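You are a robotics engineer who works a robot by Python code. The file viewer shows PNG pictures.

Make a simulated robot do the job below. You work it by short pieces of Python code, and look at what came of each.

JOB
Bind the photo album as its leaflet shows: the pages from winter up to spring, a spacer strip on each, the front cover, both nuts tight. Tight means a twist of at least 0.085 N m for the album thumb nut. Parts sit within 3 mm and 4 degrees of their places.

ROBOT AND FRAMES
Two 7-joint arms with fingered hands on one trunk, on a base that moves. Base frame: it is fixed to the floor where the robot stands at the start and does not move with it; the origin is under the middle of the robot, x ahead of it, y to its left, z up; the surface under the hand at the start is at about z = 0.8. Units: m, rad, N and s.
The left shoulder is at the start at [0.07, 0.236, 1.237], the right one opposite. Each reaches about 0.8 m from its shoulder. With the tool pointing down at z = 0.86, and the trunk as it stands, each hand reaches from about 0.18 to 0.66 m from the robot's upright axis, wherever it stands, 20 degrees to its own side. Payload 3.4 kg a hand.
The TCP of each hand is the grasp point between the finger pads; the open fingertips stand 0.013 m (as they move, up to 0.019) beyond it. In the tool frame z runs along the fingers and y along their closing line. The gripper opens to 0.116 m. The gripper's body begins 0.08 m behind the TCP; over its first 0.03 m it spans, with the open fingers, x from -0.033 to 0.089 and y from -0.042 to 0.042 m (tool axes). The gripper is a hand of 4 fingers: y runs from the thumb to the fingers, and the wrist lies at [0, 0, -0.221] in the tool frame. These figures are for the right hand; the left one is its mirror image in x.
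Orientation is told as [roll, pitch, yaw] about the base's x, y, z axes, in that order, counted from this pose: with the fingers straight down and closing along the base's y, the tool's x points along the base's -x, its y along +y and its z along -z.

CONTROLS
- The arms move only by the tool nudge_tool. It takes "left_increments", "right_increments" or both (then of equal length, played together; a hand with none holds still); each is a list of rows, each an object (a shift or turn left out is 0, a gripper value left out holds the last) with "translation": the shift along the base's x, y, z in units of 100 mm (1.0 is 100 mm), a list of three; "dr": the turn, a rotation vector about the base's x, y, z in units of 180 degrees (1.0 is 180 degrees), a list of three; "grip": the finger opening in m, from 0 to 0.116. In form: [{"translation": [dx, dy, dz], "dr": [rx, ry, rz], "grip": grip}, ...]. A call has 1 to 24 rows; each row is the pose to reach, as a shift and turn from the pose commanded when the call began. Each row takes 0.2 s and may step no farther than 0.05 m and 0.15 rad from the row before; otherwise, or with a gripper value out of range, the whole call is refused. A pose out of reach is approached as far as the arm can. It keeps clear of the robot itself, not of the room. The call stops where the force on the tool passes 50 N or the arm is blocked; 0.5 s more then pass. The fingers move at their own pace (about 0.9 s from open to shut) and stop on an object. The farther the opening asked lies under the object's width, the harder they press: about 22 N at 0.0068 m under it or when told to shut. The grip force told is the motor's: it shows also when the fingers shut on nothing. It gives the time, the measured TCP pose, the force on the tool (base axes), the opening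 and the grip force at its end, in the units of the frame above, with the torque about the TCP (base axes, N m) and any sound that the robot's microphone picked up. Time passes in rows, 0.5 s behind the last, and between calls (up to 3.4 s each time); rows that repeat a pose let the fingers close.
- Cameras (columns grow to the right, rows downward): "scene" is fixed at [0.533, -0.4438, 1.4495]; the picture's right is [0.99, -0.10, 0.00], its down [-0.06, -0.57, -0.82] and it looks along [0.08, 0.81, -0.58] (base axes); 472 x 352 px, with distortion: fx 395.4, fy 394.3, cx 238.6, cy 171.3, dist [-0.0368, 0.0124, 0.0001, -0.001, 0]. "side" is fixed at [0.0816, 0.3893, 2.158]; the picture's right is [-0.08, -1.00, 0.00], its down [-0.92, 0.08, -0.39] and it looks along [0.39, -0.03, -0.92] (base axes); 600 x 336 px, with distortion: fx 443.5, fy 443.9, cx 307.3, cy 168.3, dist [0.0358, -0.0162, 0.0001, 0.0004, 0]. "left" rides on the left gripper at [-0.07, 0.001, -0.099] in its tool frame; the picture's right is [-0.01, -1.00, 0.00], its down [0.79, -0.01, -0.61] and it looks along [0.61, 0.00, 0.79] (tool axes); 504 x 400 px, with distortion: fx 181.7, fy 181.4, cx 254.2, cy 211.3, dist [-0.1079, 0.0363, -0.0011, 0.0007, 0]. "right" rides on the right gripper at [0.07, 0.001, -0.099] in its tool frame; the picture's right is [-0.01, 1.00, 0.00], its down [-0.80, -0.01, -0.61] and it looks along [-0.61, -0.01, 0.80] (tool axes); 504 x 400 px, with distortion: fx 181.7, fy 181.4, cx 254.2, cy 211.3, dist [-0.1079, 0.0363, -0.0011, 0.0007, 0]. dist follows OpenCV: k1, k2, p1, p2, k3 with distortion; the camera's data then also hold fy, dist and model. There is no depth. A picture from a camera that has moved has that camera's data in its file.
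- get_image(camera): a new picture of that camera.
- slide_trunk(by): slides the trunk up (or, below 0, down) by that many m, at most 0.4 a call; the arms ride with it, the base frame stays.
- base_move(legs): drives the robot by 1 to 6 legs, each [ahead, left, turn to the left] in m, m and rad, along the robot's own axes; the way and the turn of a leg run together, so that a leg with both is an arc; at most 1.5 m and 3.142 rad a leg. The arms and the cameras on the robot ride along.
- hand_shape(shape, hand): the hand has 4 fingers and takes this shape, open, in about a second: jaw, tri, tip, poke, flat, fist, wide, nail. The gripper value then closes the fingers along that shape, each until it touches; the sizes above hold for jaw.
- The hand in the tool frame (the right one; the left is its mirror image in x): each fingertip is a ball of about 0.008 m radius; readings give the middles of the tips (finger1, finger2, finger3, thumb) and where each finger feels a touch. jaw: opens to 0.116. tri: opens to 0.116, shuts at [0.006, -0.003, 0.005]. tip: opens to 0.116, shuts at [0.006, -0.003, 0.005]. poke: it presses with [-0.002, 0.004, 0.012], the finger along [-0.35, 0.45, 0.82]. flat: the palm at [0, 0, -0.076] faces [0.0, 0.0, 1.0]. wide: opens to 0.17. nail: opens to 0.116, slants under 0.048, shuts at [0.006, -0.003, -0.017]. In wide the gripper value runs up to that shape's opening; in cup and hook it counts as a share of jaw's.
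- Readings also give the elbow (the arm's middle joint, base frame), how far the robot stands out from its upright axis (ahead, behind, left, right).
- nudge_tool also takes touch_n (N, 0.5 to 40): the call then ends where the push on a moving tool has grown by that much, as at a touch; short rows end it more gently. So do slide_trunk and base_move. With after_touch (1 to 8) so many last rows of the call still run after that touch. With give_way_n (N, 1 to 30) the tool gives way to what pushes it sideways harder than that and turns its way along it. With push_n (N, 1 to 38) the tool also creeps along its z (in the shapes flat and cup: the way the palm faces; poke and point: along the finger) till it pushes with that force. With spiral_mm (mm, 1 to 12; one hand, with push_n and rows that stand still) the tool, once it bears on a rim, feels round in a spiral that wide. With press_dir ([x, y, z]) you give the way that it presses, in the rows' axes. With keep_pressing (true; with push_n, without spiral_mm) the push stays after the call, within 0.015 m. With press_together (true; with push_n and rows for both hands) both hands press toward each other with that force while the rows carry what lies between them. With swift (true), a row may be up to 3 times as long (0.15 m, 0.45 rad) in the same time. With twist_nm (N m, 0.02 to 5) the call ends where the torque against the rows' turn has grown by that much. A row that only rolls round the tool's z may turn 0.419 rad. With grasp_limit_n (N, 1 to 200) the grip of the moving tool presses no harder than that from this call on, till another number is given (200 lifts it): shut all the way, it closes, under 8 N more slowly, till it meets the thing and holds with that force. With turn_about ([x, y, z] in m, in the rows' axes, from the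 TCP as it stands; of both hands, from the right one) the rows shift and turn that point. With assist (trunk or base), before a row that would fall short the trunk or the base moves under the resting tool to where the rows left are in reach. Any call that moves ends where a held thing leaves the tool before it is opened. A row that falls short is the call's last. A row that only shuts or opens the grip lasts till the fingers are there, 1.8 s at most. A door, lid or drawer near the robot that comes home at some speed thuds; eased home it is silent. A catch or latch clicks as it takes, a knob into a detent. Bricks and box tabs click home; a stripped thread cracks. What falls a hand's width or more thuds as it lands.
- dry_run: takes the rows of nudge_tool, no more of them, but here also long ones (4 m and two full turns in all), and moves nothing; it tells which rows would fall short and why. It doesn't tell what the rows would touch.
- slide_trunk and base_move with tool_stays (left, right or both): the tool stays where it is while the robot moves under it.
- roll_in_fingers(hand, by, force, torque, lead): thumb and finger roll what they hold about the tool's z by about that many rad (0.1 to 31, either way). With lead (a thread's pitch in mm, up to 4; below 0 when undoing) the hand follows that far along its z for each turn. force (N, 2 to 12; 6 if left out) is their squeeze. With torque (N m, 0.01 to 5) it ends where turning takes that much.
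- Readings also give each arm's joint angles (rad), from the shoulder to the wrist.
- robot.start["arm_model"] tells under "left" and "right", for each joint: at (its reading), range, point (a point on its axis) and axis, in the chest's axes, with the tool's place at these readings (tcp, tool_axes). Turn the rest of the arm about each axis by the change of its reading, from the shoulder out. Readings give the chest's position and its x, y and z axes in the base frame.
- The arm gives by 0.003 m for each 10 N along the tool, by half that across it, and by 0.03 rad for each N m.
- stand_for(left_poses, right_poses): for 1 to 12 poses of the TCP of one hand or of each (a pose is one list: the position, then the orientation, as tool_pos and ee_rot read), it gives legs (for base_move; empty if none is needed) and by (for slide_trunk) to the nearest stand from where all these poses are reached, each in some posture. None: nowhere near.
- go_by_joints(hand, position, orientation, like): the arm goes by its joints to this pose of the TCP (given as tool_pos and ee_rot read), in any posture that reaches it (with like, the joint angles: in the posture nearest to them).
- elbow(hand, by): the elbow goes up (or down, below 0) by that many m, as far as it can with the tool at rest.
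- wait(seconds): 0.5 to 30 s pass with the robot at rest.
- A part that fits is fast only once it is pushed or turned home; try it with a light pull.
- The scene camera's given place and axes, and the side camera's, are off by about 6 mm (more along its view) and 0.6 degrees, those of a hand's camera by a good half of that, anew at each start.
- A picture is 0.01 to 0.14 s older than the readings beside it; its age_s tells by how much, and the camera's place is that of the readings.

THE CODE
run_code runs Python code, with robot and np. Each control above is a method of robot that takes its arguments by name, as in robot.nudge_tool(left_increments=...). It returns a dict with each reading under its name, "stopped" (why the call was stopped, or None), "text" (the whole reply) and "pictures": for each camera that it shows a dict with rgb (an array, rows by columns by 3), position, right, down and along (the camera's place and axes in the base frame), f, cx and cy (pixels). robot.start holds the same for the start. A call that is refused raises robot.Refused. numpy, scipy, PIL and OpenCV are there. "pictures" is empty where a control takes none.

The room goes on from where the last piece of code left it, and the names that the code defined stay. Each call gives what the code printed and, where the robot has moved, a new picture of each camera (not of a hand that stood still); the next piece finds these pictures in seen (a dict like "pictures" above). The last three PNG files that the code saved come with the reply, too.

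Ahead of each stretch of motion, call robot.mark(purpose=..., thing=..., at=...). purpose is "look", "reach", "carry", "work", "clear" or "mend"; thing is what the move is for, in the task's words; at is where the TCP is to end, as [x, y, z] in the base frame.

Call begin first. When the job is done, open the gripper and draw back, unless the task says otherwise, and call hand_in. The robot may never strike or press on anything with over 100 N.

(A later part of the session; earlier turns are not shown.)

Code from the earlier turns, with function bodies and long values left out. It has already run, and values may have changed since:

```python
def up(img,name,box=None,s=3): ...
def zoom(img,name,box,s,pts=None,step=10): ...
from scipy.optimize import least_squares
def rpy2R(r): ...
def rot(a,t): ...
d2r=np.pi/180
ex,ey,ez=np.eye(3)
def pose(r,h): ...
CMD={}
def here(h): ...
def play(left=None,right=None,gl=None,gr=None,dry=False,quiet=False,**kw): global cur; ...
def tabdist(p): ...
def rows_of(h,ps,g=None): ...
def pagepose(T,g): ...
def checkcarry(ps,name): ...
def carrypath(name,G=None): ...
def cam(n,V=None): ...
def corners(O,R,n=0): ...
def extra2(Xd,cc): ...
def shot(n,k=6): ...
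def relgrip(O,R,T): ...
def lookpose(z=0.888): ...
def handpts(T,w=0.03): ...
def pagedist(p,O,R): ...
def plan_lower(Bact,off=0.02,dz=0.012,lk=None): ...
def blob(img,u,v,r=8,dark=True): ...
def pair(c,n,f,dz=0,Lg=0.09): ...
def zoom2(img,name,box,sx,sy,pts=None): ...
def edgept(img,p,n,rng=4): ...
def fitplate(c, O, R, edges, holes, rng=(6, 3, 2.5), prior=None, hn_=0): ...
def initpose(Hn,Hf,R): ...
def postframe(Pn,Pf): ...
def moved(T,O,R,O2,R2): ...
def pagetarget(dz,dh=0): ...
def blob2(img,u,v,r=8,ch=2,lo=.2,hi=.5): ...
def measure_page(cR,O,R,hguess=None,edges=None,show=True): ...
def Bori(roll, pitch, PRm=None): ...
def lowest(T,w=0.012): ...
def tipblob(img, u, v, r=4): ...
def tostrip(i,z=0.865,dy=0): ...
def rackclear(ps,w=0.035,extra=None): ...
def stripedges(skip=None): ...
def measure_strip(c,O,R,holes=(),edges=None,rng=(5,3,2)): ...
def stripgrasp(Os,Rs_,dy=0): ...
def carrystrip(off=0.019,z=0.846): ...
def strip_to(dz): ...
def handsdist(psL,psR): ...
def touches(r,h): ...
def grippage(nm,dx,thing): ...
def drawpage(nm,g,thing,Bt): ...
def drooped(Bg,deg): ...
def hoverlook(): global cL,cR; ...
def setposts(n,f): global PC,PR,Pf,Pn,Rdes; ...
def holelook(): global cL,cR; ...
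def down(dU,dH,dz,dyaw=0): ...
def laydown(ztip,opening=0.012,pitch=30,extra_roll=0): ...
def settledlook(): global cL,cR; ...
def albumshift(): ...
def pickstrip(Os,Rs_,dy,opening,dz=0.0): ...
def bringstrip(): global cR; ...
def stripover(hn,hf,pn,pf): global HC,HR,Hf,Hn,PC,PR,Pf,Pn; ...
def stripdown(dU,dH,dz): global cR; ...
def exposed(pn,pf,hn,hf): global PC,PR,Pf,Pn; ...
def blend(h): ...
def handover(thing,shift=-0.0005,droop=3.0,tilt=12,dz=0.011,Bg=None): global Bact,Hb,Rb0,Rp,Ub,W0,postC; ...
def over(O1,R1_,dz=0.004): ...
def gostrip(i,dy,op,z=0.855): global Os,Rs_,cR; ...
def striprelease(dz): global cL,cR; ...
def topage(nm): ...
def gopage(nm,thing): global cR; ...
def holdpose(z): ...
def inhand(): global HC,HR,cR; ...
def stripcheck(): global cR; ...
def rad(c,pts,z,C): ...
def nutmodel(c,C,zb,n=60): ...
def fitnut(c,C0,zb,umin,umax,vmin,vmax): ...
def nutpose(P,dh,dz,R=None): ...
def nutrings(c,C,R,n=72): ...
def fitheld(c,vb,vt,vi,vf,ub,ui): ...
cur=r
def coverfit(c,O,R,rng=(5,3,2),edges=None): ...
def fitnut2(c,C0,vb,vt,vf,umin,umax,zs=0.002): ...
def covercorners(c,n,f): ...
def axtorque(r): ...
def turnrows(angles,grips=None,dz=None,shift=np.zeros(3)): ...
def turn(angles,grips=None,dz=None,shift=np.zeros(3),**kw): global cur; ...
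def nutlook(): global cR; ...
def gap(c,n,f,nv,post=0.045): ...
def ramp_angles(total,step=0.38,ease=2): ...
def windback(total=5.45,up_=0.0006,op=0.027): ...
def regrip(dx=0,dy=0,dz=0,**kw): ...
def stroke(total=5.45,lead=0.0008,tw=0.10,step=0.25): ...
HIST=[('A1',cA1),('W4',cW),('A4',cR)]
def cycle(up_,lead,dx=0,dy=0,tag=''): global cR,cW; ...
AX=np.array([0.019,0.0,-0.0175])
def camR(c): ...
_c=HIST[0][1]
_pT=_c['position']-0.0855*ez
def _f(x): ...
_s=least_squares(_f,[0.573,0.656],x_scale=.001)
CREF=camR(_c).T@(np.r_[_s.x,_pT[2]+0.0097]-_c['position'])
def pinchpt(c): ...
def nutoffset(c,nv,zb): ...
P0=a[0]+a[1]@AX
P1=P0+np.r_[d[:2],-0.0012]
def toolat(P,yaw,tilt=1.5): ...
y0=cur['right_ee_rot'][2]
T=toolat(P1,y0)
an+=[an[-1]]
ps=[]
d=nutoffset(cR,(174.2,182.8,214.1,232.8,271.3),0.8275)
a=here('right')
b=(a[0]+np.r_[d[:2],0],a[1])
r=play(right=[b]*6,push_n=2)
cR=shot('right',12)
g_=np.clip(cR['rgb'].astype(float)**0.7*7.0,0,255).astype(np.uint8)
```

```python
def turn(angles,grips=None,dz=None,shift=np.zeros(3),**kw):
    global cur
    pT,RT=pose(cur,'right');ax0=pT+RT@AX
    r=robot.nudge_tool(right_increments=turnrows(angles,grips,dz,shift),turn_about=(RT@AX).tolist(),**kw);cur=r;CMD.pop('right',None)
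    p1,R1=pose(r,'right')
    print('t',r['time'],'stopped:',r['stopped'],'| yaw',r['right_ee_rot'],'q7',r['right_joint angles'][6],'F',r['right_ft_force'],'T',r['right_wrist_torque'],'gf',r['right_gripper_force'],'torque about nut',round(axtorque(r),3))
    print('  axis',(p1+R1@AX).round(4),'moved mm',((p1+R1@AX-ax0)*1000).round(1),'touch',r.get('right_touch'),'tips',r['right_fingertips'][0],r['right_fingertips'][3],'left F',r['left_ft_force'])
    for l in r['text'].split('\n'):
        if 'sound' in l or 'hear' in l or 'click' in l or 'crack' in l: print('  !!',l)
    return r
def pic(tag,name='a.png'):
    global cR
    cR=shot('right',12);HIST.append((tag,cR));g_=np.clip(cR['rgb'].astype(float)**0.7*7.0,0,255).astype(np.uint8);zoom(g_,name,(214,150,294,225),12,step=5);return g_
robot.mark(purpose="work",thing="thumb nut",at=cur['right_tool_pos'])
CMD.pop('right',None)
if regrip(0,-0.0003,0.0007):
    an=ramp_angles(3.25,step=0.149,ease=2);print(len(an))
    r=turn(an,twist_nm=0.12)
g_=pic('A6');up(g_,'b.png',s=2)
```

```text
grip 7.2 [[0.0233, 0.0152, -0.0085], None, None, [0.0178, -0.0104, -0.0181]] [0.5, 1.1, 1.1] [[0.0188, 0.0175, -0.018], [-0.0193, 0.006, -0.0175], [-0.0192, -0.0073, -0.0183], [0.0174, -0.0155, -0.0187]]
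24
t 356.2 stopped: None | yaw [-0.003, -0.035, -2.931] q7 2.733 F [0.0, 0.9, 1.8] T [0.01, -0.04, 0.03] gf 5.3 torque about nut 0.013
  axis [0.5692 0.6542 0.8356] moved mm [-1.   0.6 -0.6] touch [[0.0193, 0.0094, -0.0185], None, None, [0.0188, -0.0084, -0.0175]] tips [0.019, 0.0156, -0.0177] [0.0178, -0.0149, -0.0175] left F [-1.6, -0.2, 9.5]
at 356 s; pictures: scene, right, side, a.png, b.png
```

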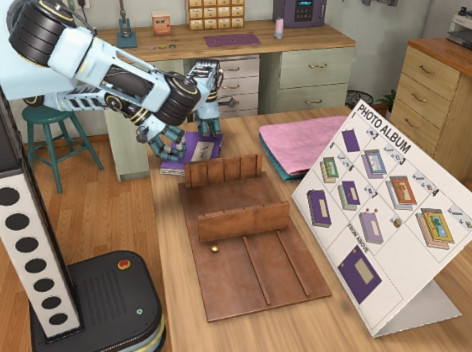

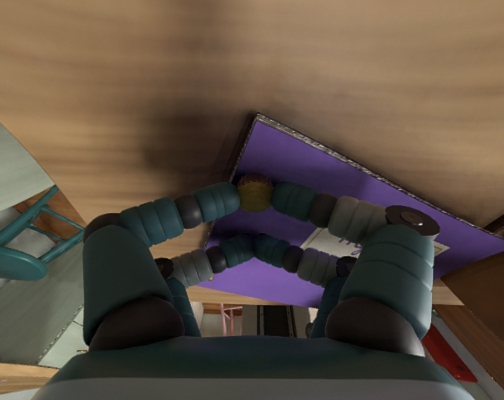

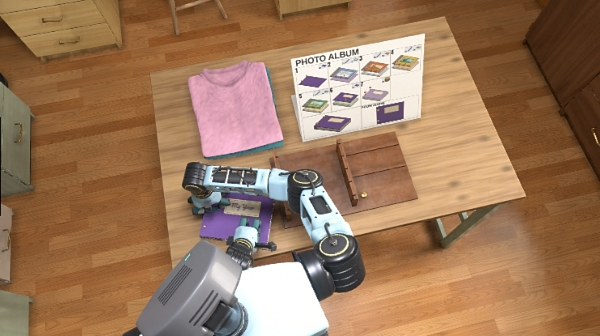

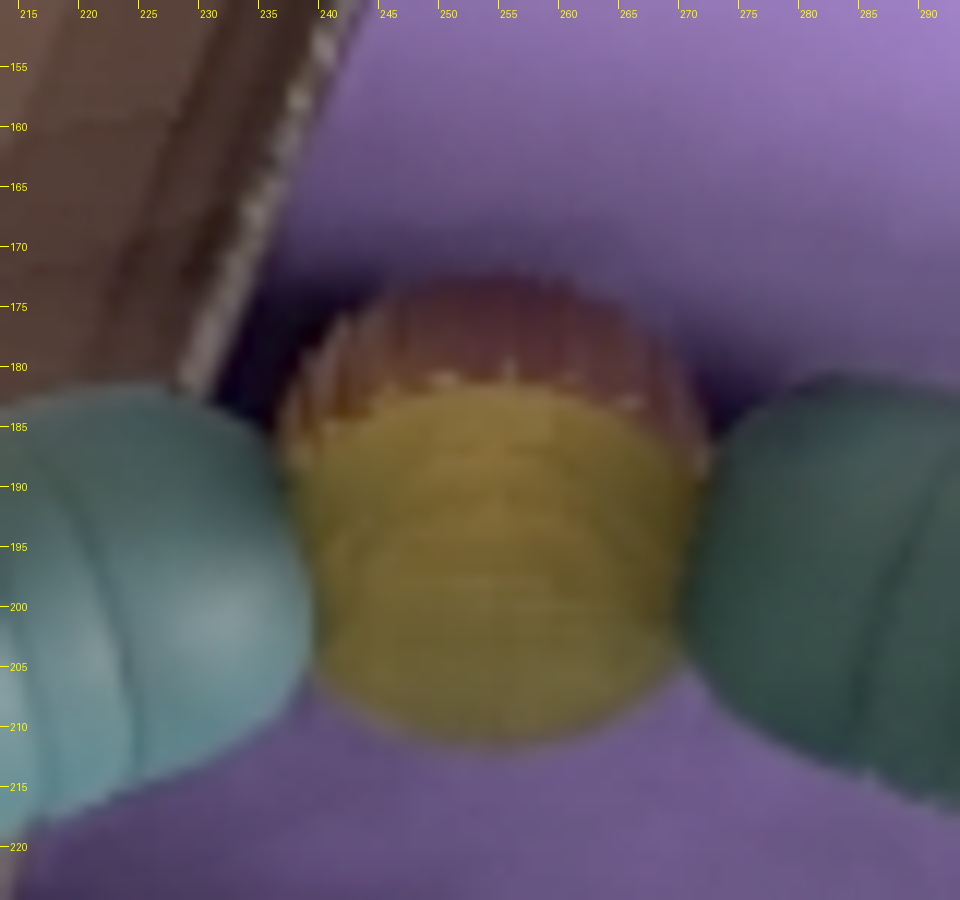

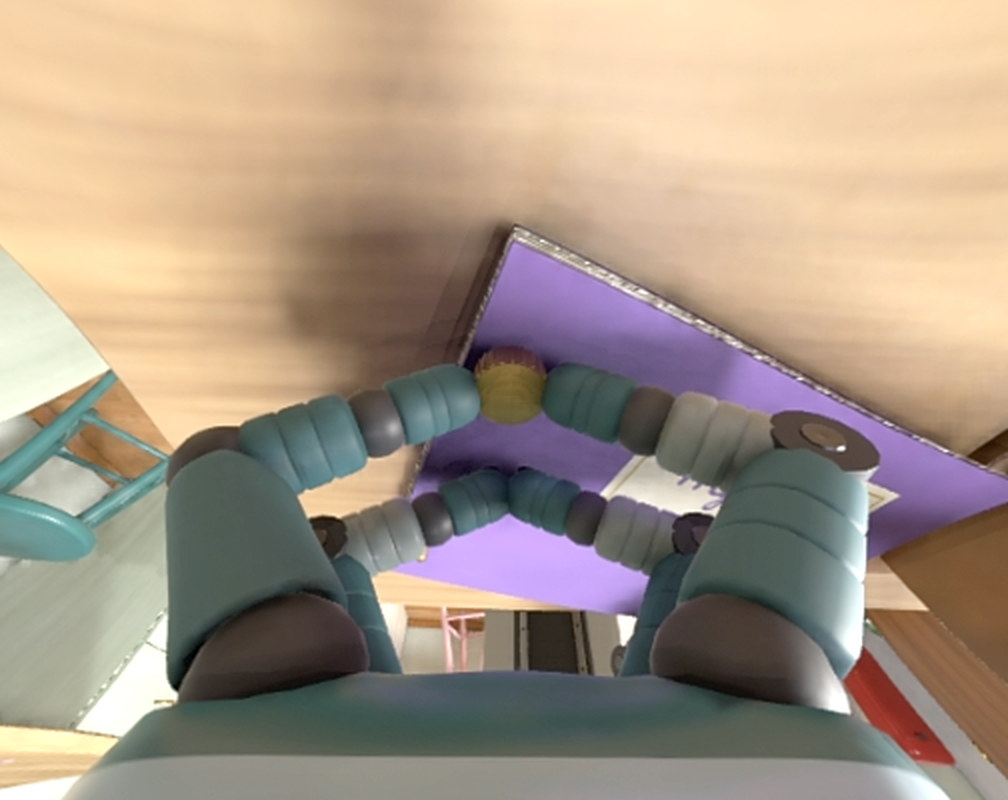

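```python
r=windback(total=5.4,up_=0.001,op=0.028)
g_=pic('W7');zoom(g_,'b.png',(188,122,228,157),20,step=5);zoom(g_,'c.png',(282,262,322,297),20,step=5)
```

```text
t 361.8 stopped: None | yaw [-0.003, -0.03, 2.47] q7 -2.566 F [0.6, -0.1, 0.4] T [0.03, -0.01, -0.01] gf 0.0 torque about nut -0.016
  axis [0.5707 0.6532 0.8369] moved mm [ 1.6 -1.   1.3] touch None tips [0.0185, 0.0222, -0.0169] [0.018, -0.022, -0.0175] left F [-0.6, 0.2, 8.7]
at 362 s; pictures: scene, right, side, a.png, b.png, c.png
```

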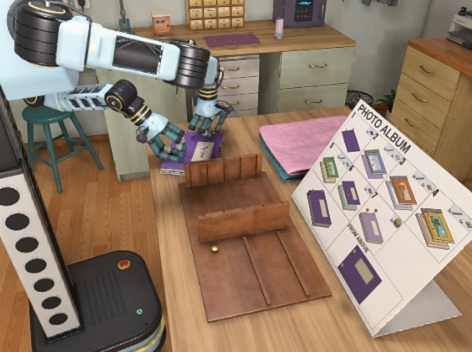

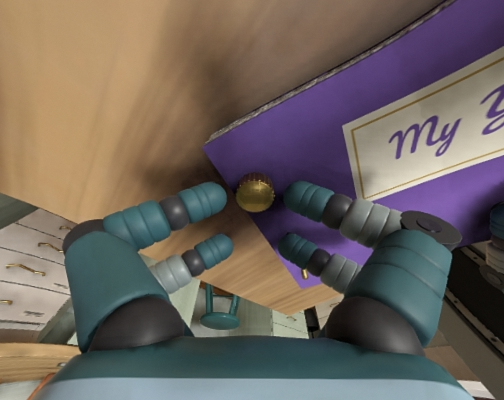

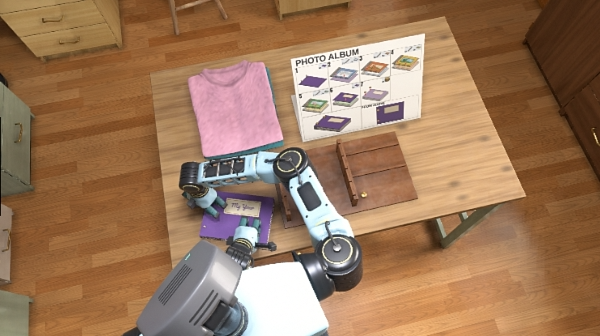

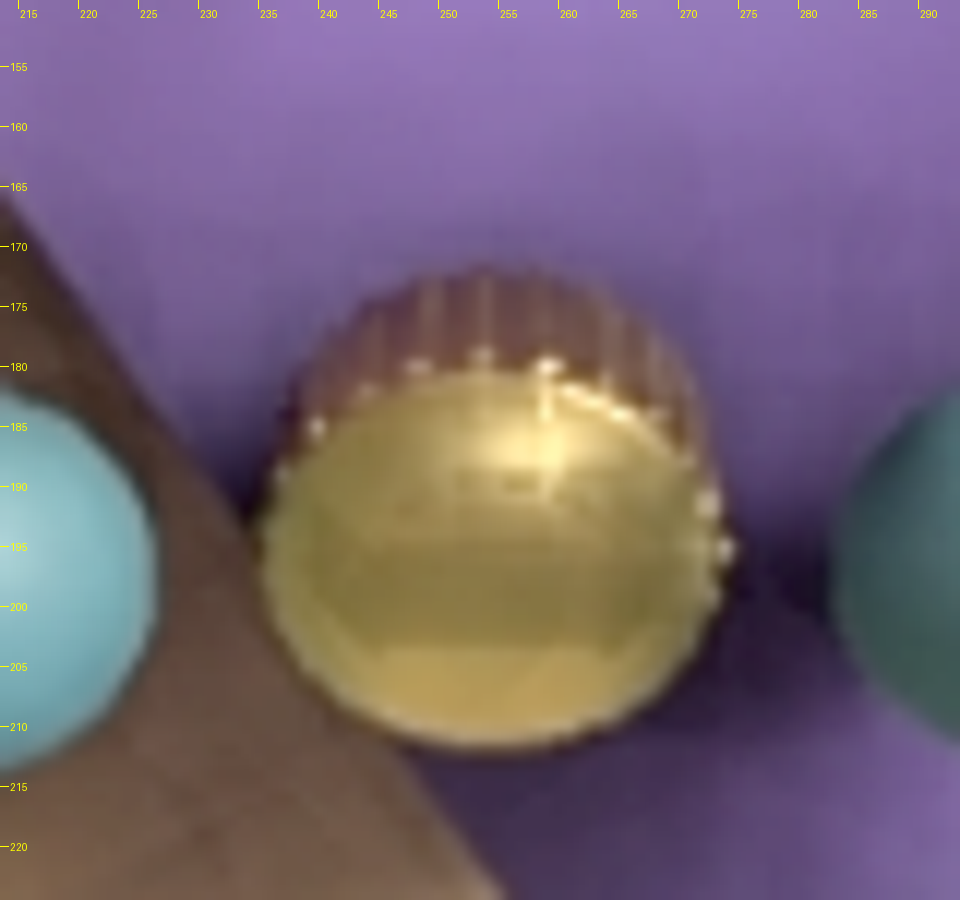

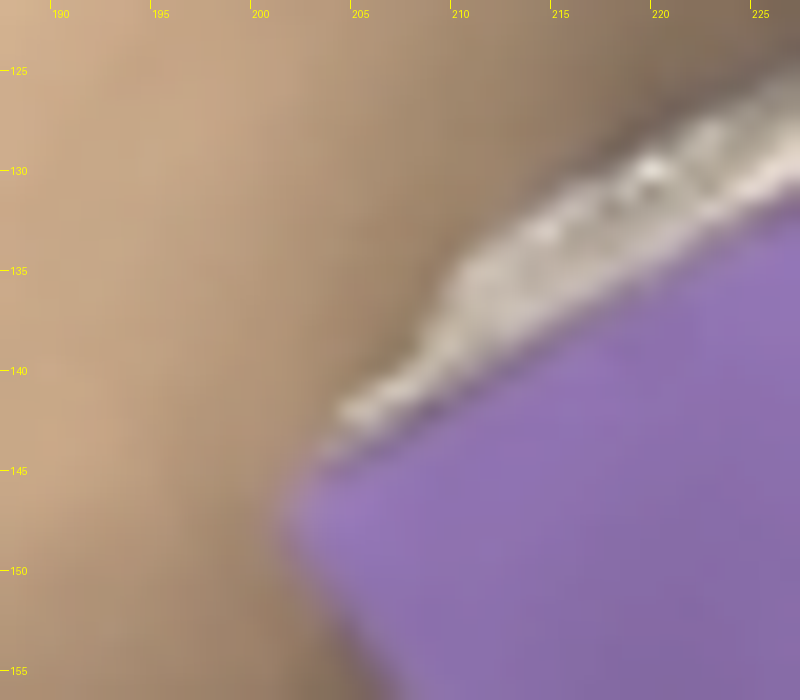

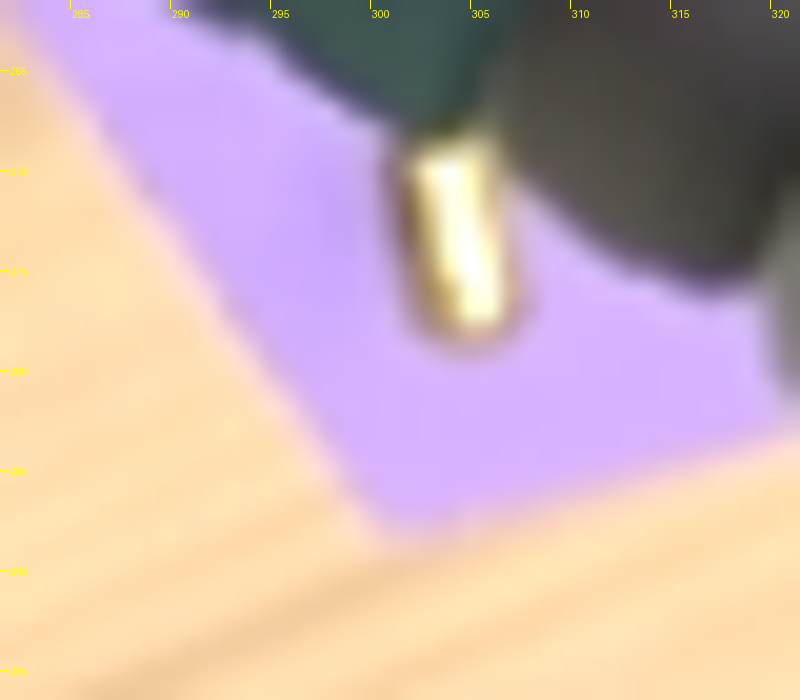

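```python
gap(cR,(301.2,288.8),(201.2,147.3),(171.4,179.4,212.4,235.0,274.2))
Oc,Rc=covercorners(cR,(301.2,288.8),(201.2,147.3));P=pinchpt(cR);print('pinch above cover',(P[2]-Oc[2]).round(4))
d=nutoffset(cR,(171.4,179.4,212.4,235.0,274.2),Oc[2]+0.001)
# automatic outline fit of the nut in the open-finger pictures, to compare heights
def outline(c,C0):
    img=c['rgb'];x=C0.copy()
    for rg in (3,1.5,1.5):
        b,t,i=nutrings(c,x,np.eye(3),72);cen=t.mean(0);ob=[]
        for k in range(72):
            for ring,idx,cond in ((t,1,t[k,1]>cen[1]+1),(b,0,b[k,1]<b[:,1].mean()-2)):
                if not cond: continue
                tg=ring[(k+1)%72]-ring[k-1];tg/=np.linalg.norm(tg);nn=np.array([-tg[1],tg[0]])
                e,g=edgept(img,ring[k],nn,rg)
                if e is not None and g>3: ob.append((idx,k,e,nn))
        def f(y):
            rr=nutrings(c,x+y,np.eye(3),72);return np.array([(rr[a][k]-e)@nn for a,k,e,nn in ob])
        s=least_squares(f,np.zeros(3)+1e-6,x_scale=.001,loss='cauchy',f_scale=0.4);x=x+s.x
    return x
H=dict(HIST)
for tag,n,f_ in (('W4',(299.3,292.3),(202.2,147.2)),('W5',(299.5,290.8),(202,143.5)),('O5',(200.8,290.5),(251.9,134.2)),('W7',(301.2,288.8),(201.2,147.3))):
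    c=H[tag];O_,R_=covercorners(c,n,f_);x=outline(c,O_+0.045*R_[:,0]+0.002*ez);print(tag,((x-O_-0.045*R_[:,0])@R_*1000).round(2))
```

```text
hole [0.5718 0.6561 0.8265] -11.52 nut-hole mm [-0.4 -0.5  1.9] [-0.17  0.31 -0.17 -0.1   0.1  -0.01] camera above cover 0.0835 above nut base 0.0816
    0 169.3 177.5 209.8 234.0 272.8
    0.002 171.1 179.6 212.2 233.7 273.1
    0.004 173.0 181.8 214.7 233.3 273.5
pinch above cover 0.0093
nut [0.5711 0.656  0.8277] minus pinch mm [ 0.2 -0.3 -8.2] [-0.06  0.35 -0.41  0.08 -0.08  0.19]
W4 [-1.52  0.36  1.02]
W5 [-1.53  0.47  0.1 ]
O5 [-1.93 -1.01 -0.52]
W7 [-1.64  0.27 -0.4 ]
at 362 s; pictures: none, as the robot has not moved
```

```python
CMD.pop('right',None)
if regrip(0,0,0.0002,grasp_limit_n=10):
    an=ramp_angles(3.2,step=0.149,ease=2)
    r=turn(an,twist_nm=0.07)
g_=pic('A7')
```

```text
grip 10.2 [[0.0186, 0.0087, -0.0178], None, None, [0.0184, -0.0093, -0.0183]] [-0.6, 0.5, -0.9] [[0.0187, 0.0152, -0.0182], [-0.019, 0.0074, -0.018], [-0.0195, -0.0052, -0.0183], [0.0176, -0.0151, -0.0175]]
t 366.5 stopped: stopped in row 7 (right hand): the torque grew by the amount asked; the commanded pose is now the measured one | yaw [0.0, -0.027, 1.698] q7 -1.833 F [1.2, 1.1, 3.6] T [-0.12, -0.02, 0.0] gf 4.7 torque about nut -0.026
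  axis [0.5701 0.656  0.8396] moved mm [-0.2  2.4  2.3] touch [[0.0204, 0.0088, -0.0139], None, None, [0.0194, -0.0093, -0.0145]] tips [0.0194, 0.0127, -0.0185] [0.0179, -0.0132, -0.0193] left F [-0.1, 0.3, 7.8]
at 366 s; pictures: scene, right, side, a.png
```

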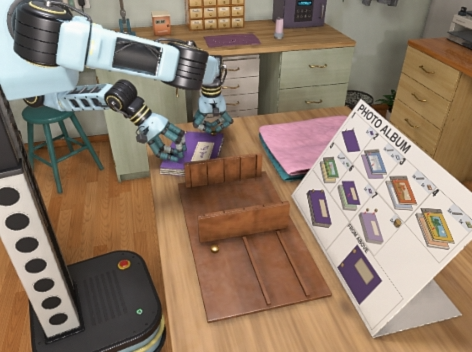

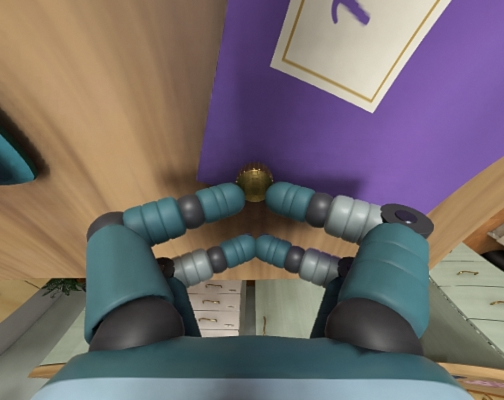

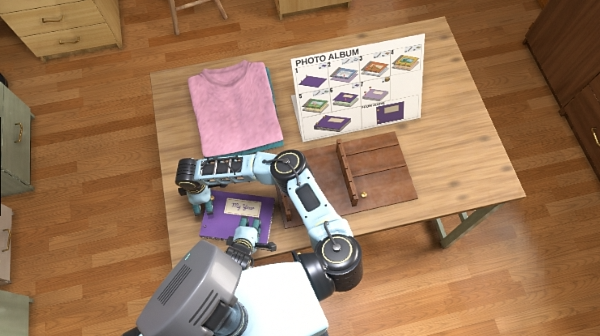

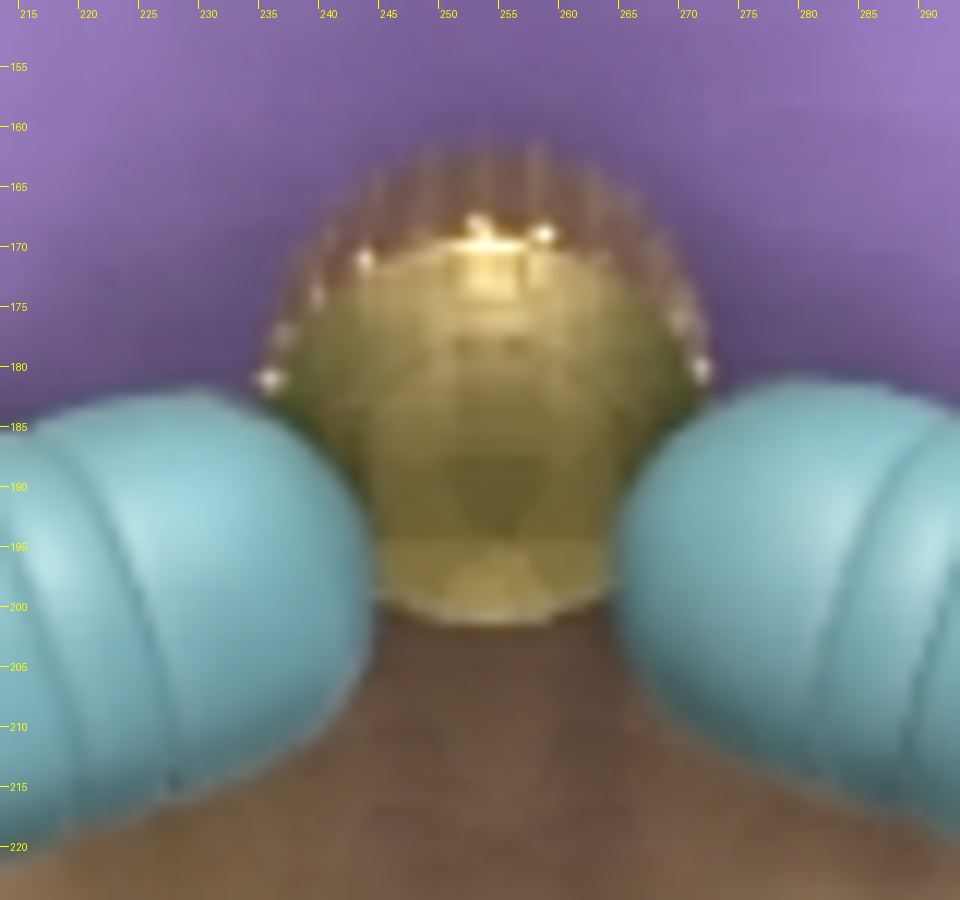

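```python
a=here('right')
r=play(right=[a],gr=[0.028],quiet=True);print(r['right_fingertips'],r['right_ft_force'],r['right_tool_pos'])
g_=pic('O7');up(g_,'b.png',s=2)
x=outline(cR,np.r_[pinchpt(cR)[:2],0.8275]+pose(cur,'right')[1][:,0]*0.003);P=pinchpt(cR);print(x.round(4),((x-P)*1000).round(1))
```

```text
[[0.0187, 0.0232, -0.0173], [-0.0185, 0.0225, -0.0167], [-0.0187, -0.0223, -0.0177], [0.0183, -0.0225, -0.0175]] [-0.2, -0.2, 0.5] [0.5674, 0.6743, 0.8213]
[0.5709 0.6555 0.8262] [  0.7  -2.2 -12.8]
at 368 s; pictures: scene, right, side, a.png, b.png
```

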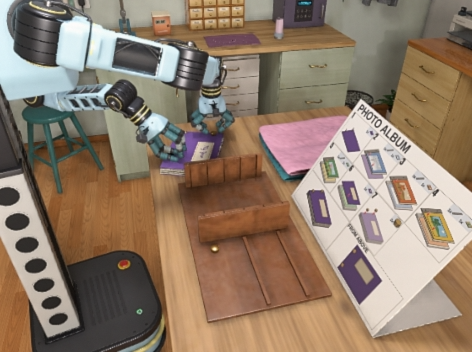

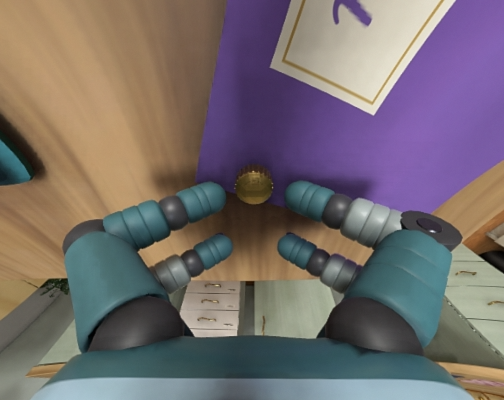

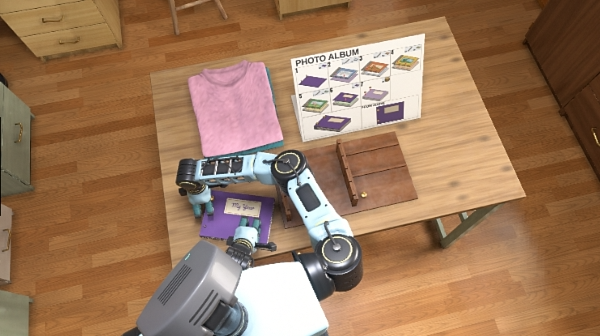

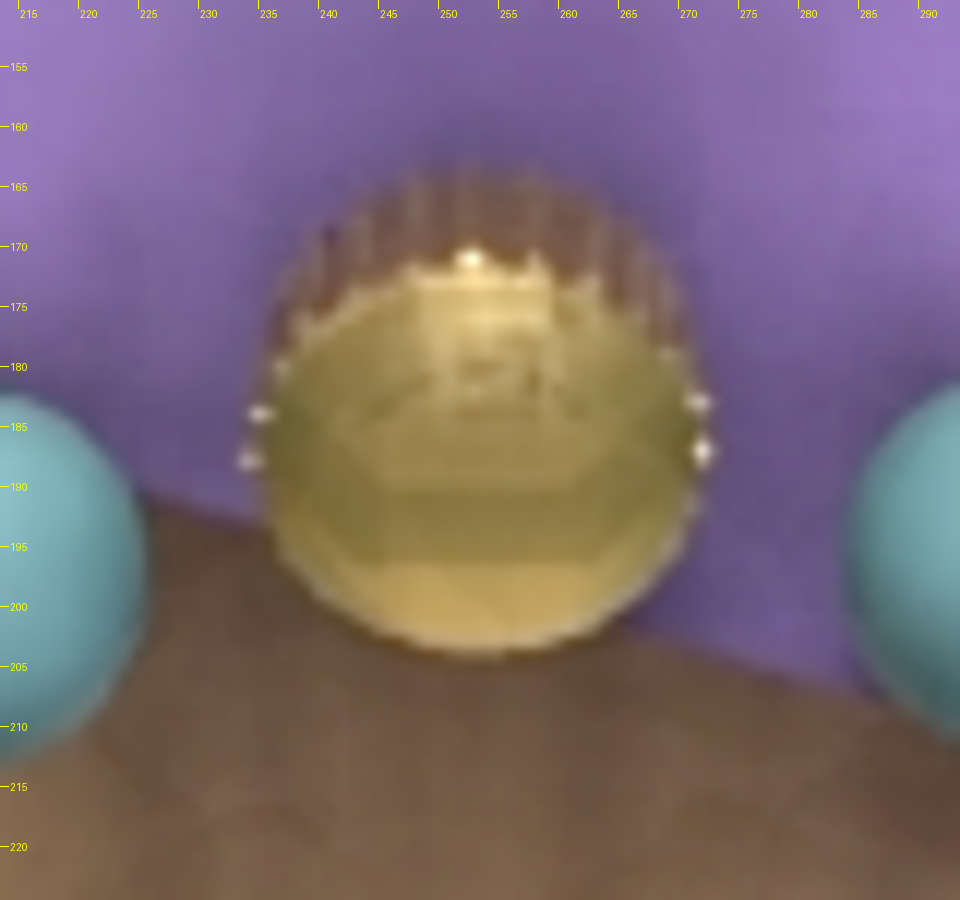

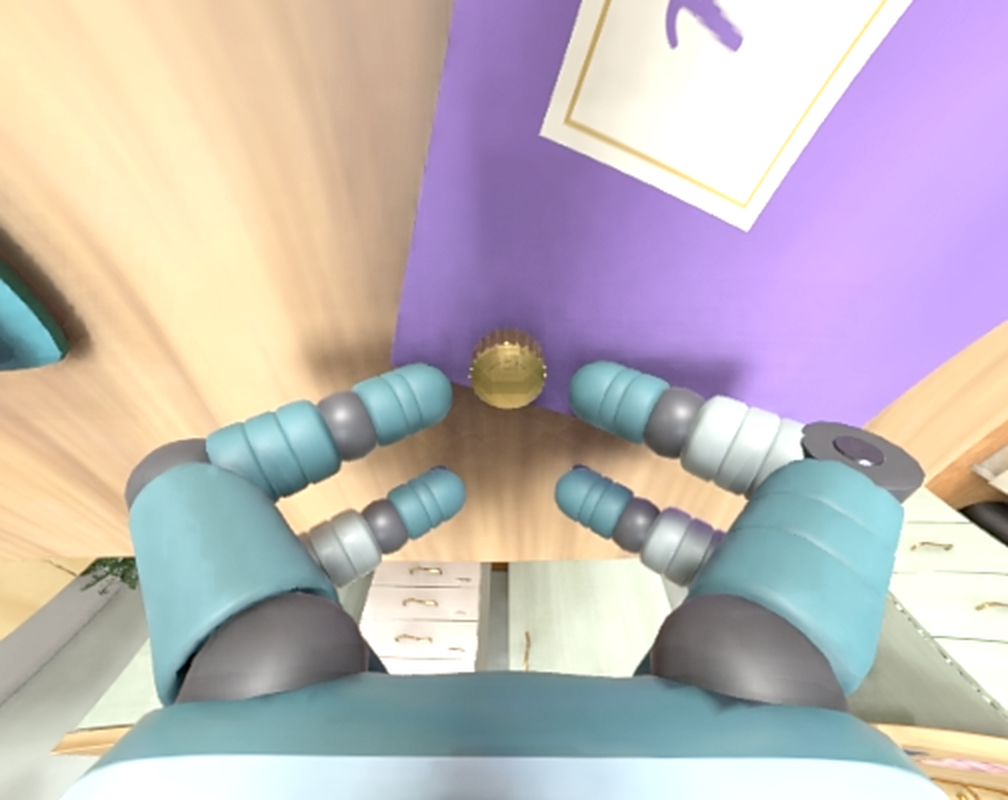

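```python
d=nutoffset(cR,(163.3,171.0,204.3,234.2,272.6),0.8268)
a=here('right');b=(a[0]+np.r_[d[:2],-0.001],a[1]);b2=(b[0]-0.001*ez,b[1])
r=play(right=[b,b2],quiet=True)
r=play(right=[b2]*5,push_n=2.5);print(r['right_fingertips'])
g_=pic('T8')
```

```text
nut [0.571 0.655 0.827] minus pinch mm [  0.8  -2.7 -12. ] [ 0.22  0.13 -0.44  0.01 -0.01  0.19]
t 370.3 stopped: None
  left [0.4659, 0.525, 0.845] [0.704, 0.0, -1.776] F [-0.2, 0.4, 7.4] T [-0.04, 0.0, -0.06] w 0.0058 gf 0.0 q [-0.236, -0.03, -0.923, 1.916, 2.714, 1.121, -2.812]
  right [0.568, 0.6737, 0.8185] [-0.002, -0.026, 1.702] F [0.0, 0.4, 4.2] T [-0.08, -0.02, -0.02] w 0.0278 gf 0.0 q [1.22, 0.134, -1.738, 1.15, 1.333, -1.216, -1.84]
  | left_mean force: [0.28, -0.03, 8.23]
  | left_still pressing with: 8
  | left_touch: [-, -, [0.018, -0.0154, 0.0106], [-0.0184, -0.0154, 0.0124]]
  | right_mean force: [-0.21, 0.4, 1.68]
  | right_touch: [[0.0234, 0.0204, -0.0083], -, -, [0.022, -0.0201, -0.0073]]
  | right joints allow a turn about the tool's z of: [5.236, -1.047]
[[0.0181, 0.0217, -0.0175], [-0.0185, 0.0225, -0.0167], [-0.0187, -0.0223, -0.0177], [0.0183, -0.0223, -0.0182]]
at 370 s; pictures: scene, right, side, a.png
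```

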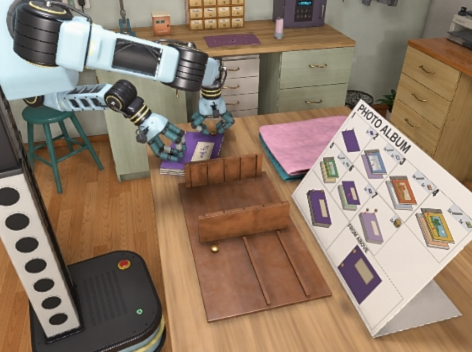

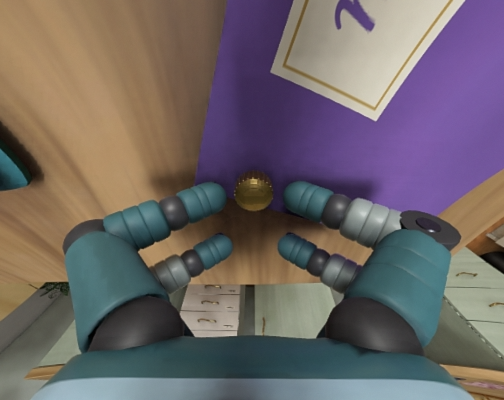

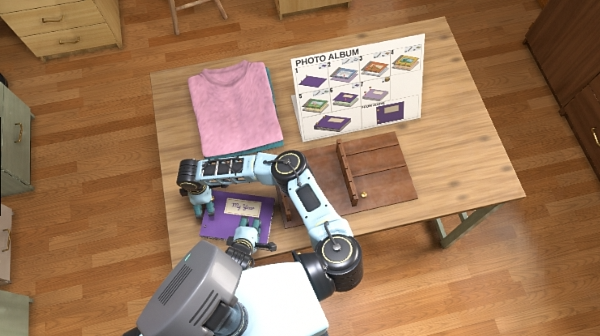

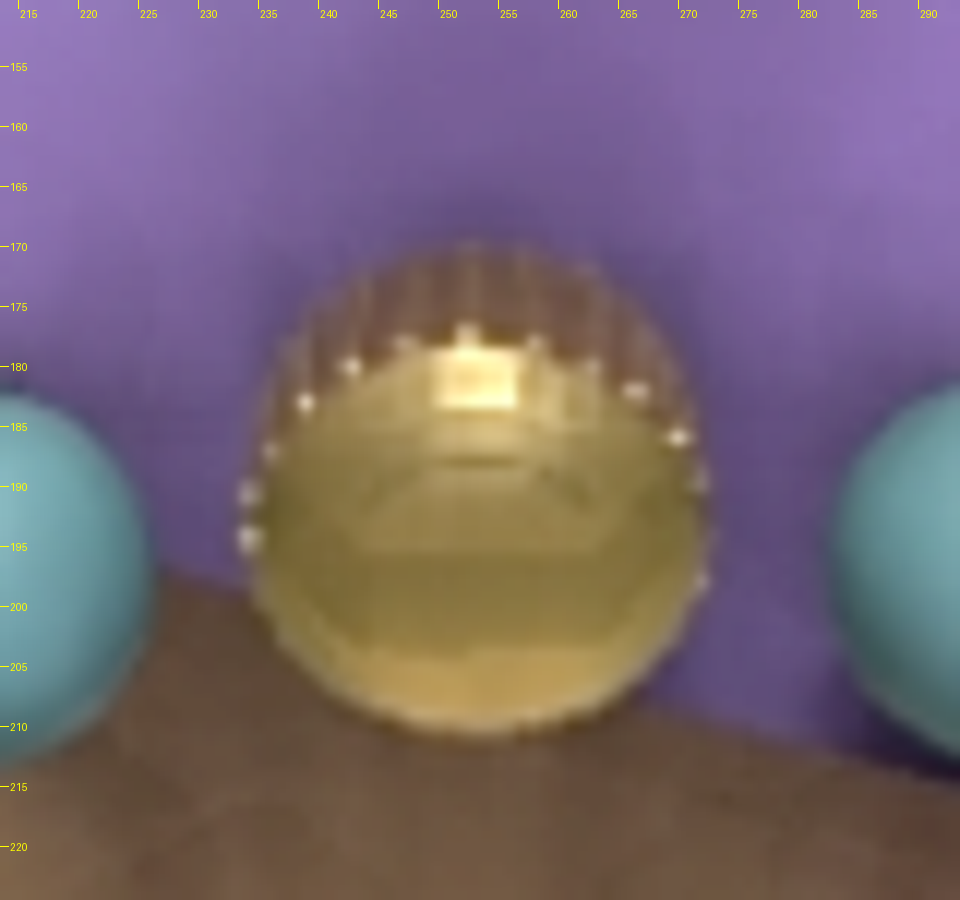

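```python
CMD.pop('right',None);a=here('right');RT=a[1];b=(a[0]+0.0007*RT[:,0]-0.0005*RT[:,1],a[1])
r=play(right=[b]*4,gr=[None,0.0,0.0,0.0],push_n=3,grasp_limit_n=20,quiet=True)
print('grip',r['right_gripper_force'],r.get('right_touch'),r['right_ft_force'],r['right_wrist_torque'],r['right_fingertips'])
g_=pic('G8','b.png')
ft=np.array(r['right_fingertips'])
if ft[0,1]-ft[3,1]>0.0265 and r['right_gripper_force']>12:
    r=turn([0.04*(k+1) for k in range(24)],push_n=3,twist_nm=0.13)
g_=pic('A8')
```

```text
grip 9.7 [[0.0212, 0.0119, -0.0123], None, None, [0.0202, -0.0109, -0.0121]] [0.9, -0.2, 2.9] [-0.02, -0.05, -0.02] [[0.0195, 0.0172, -0.0182], [-0.0198, 0.0062, -0.0165], [-0.0183, -0.0064, -0.0167], [0.0177, -0.016, -0.0176]]
at 372 s; pictures: scene, right, side, b.png, a.png
```

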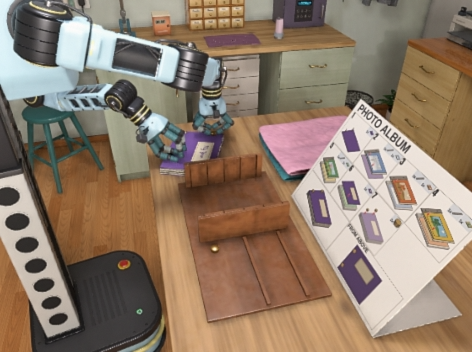

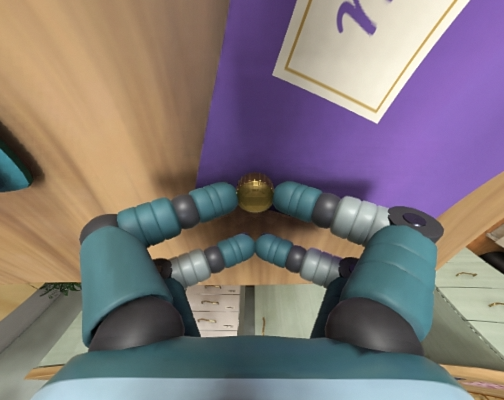

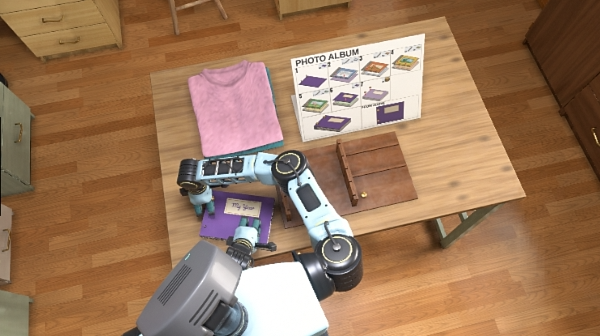

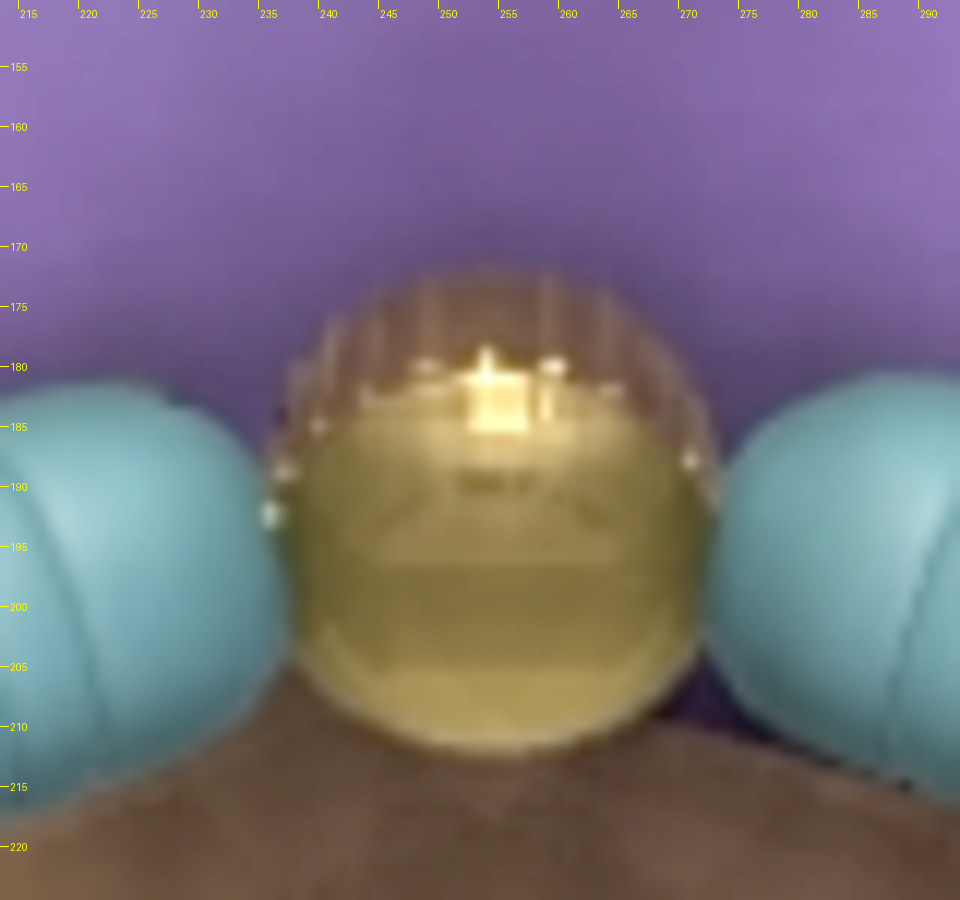

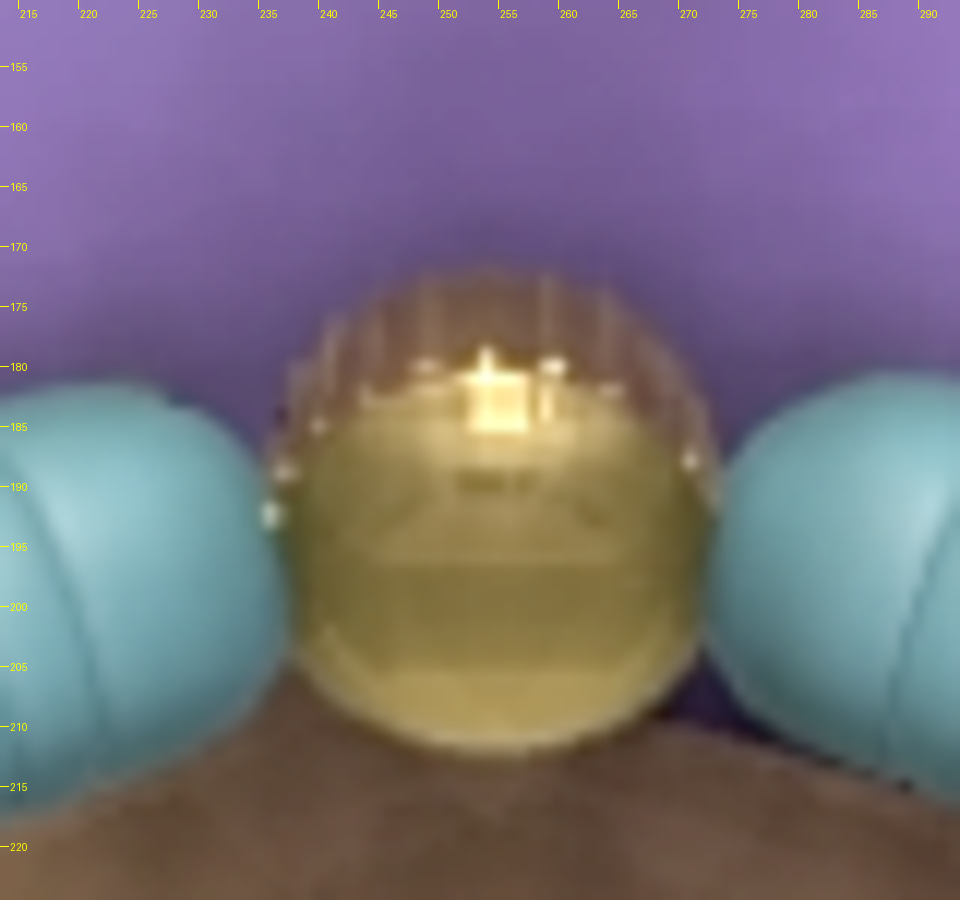

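```python
r=robot.wait(seconds=0.5);cur=r
print('grip',r['right_gripper_force'],r['right_width'],r.get('right_touch'),r['right_ft_force'],r['right_wrist_torque'],r['right_fingertips'],r['right_tool_pos'])
g_=pic('G8b')
```

```text
grip 19.9 0.009 [[0.0192, 0.01, -0.0188], None, None, [0.0192, -0.009, -0.0185]] [1.2, 0.2, 0.3] [0.02, 0.04, 0.01] [[0.0195, 0.0146, -0.0186], [-0.0189, 0.0054, -0.0198], [-0.0186, -0.0047, -0.0206], [0.0178, -0.0145, -0.0189]] [0.5686, 0.6717, 0.8166]
at 372 s; pictures: scene, side, a.png
```

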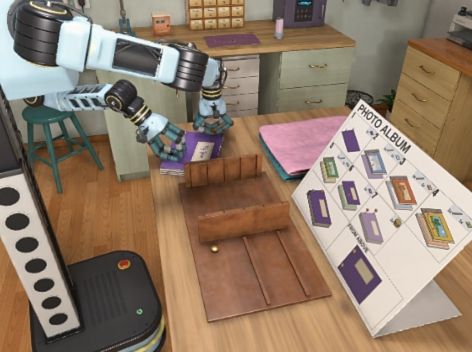

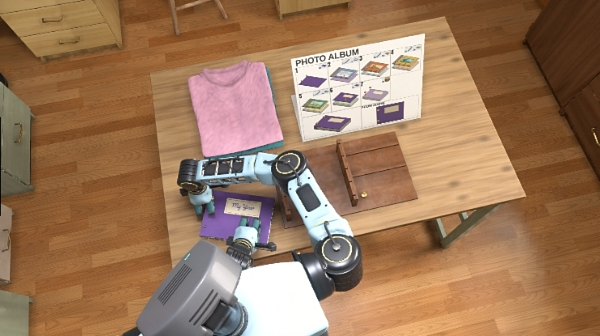

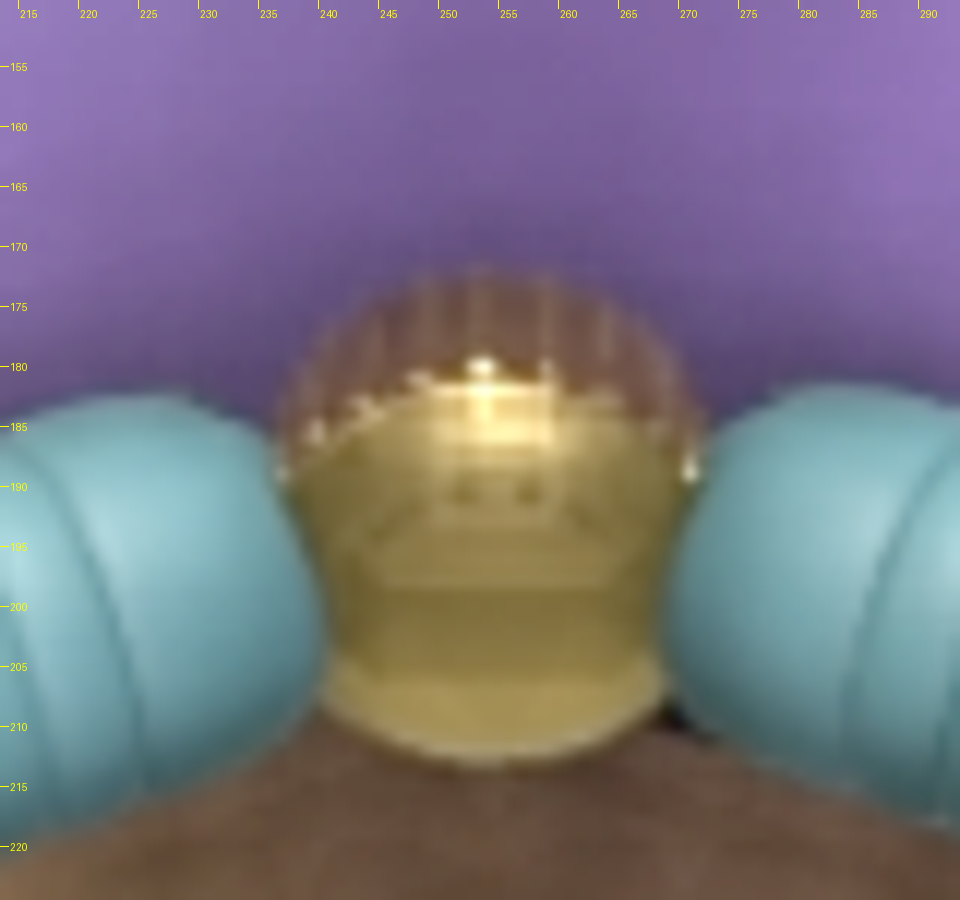

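```python
r=turn([0.045*(k+1) for k in range(24)],push_n=3,twist_nm=0.13)
g_=pic('A8');up(g_,'b.png',s=2)
```

```text
t 374.9 stopped: stopped in row 8 (right hand): the torque grew by the amount asked; the commanded pose is now the measured one | yaw [0.0, -0.026, 1.402] q7 -1.562 F [1.6, -0.3, 1.1] T [-0.03, -0.01, 0.1] gf 20.7 torque about nut 0.068
  axis [0.5713 0.6532 0.8343] moved mm [0.2 0.8 0.7] touch [[0.0191, 0.0092, -0.0194], None, None, [0.02, -0.0087, -0.0189]] tips [0.0195, 0.0146, -0.0186] [0.0173, -0.0126, -0.0188] left F [0.6, -0.1, 8.8]
at 375 s; pictures: scene, right, side, a.png, b.png
```

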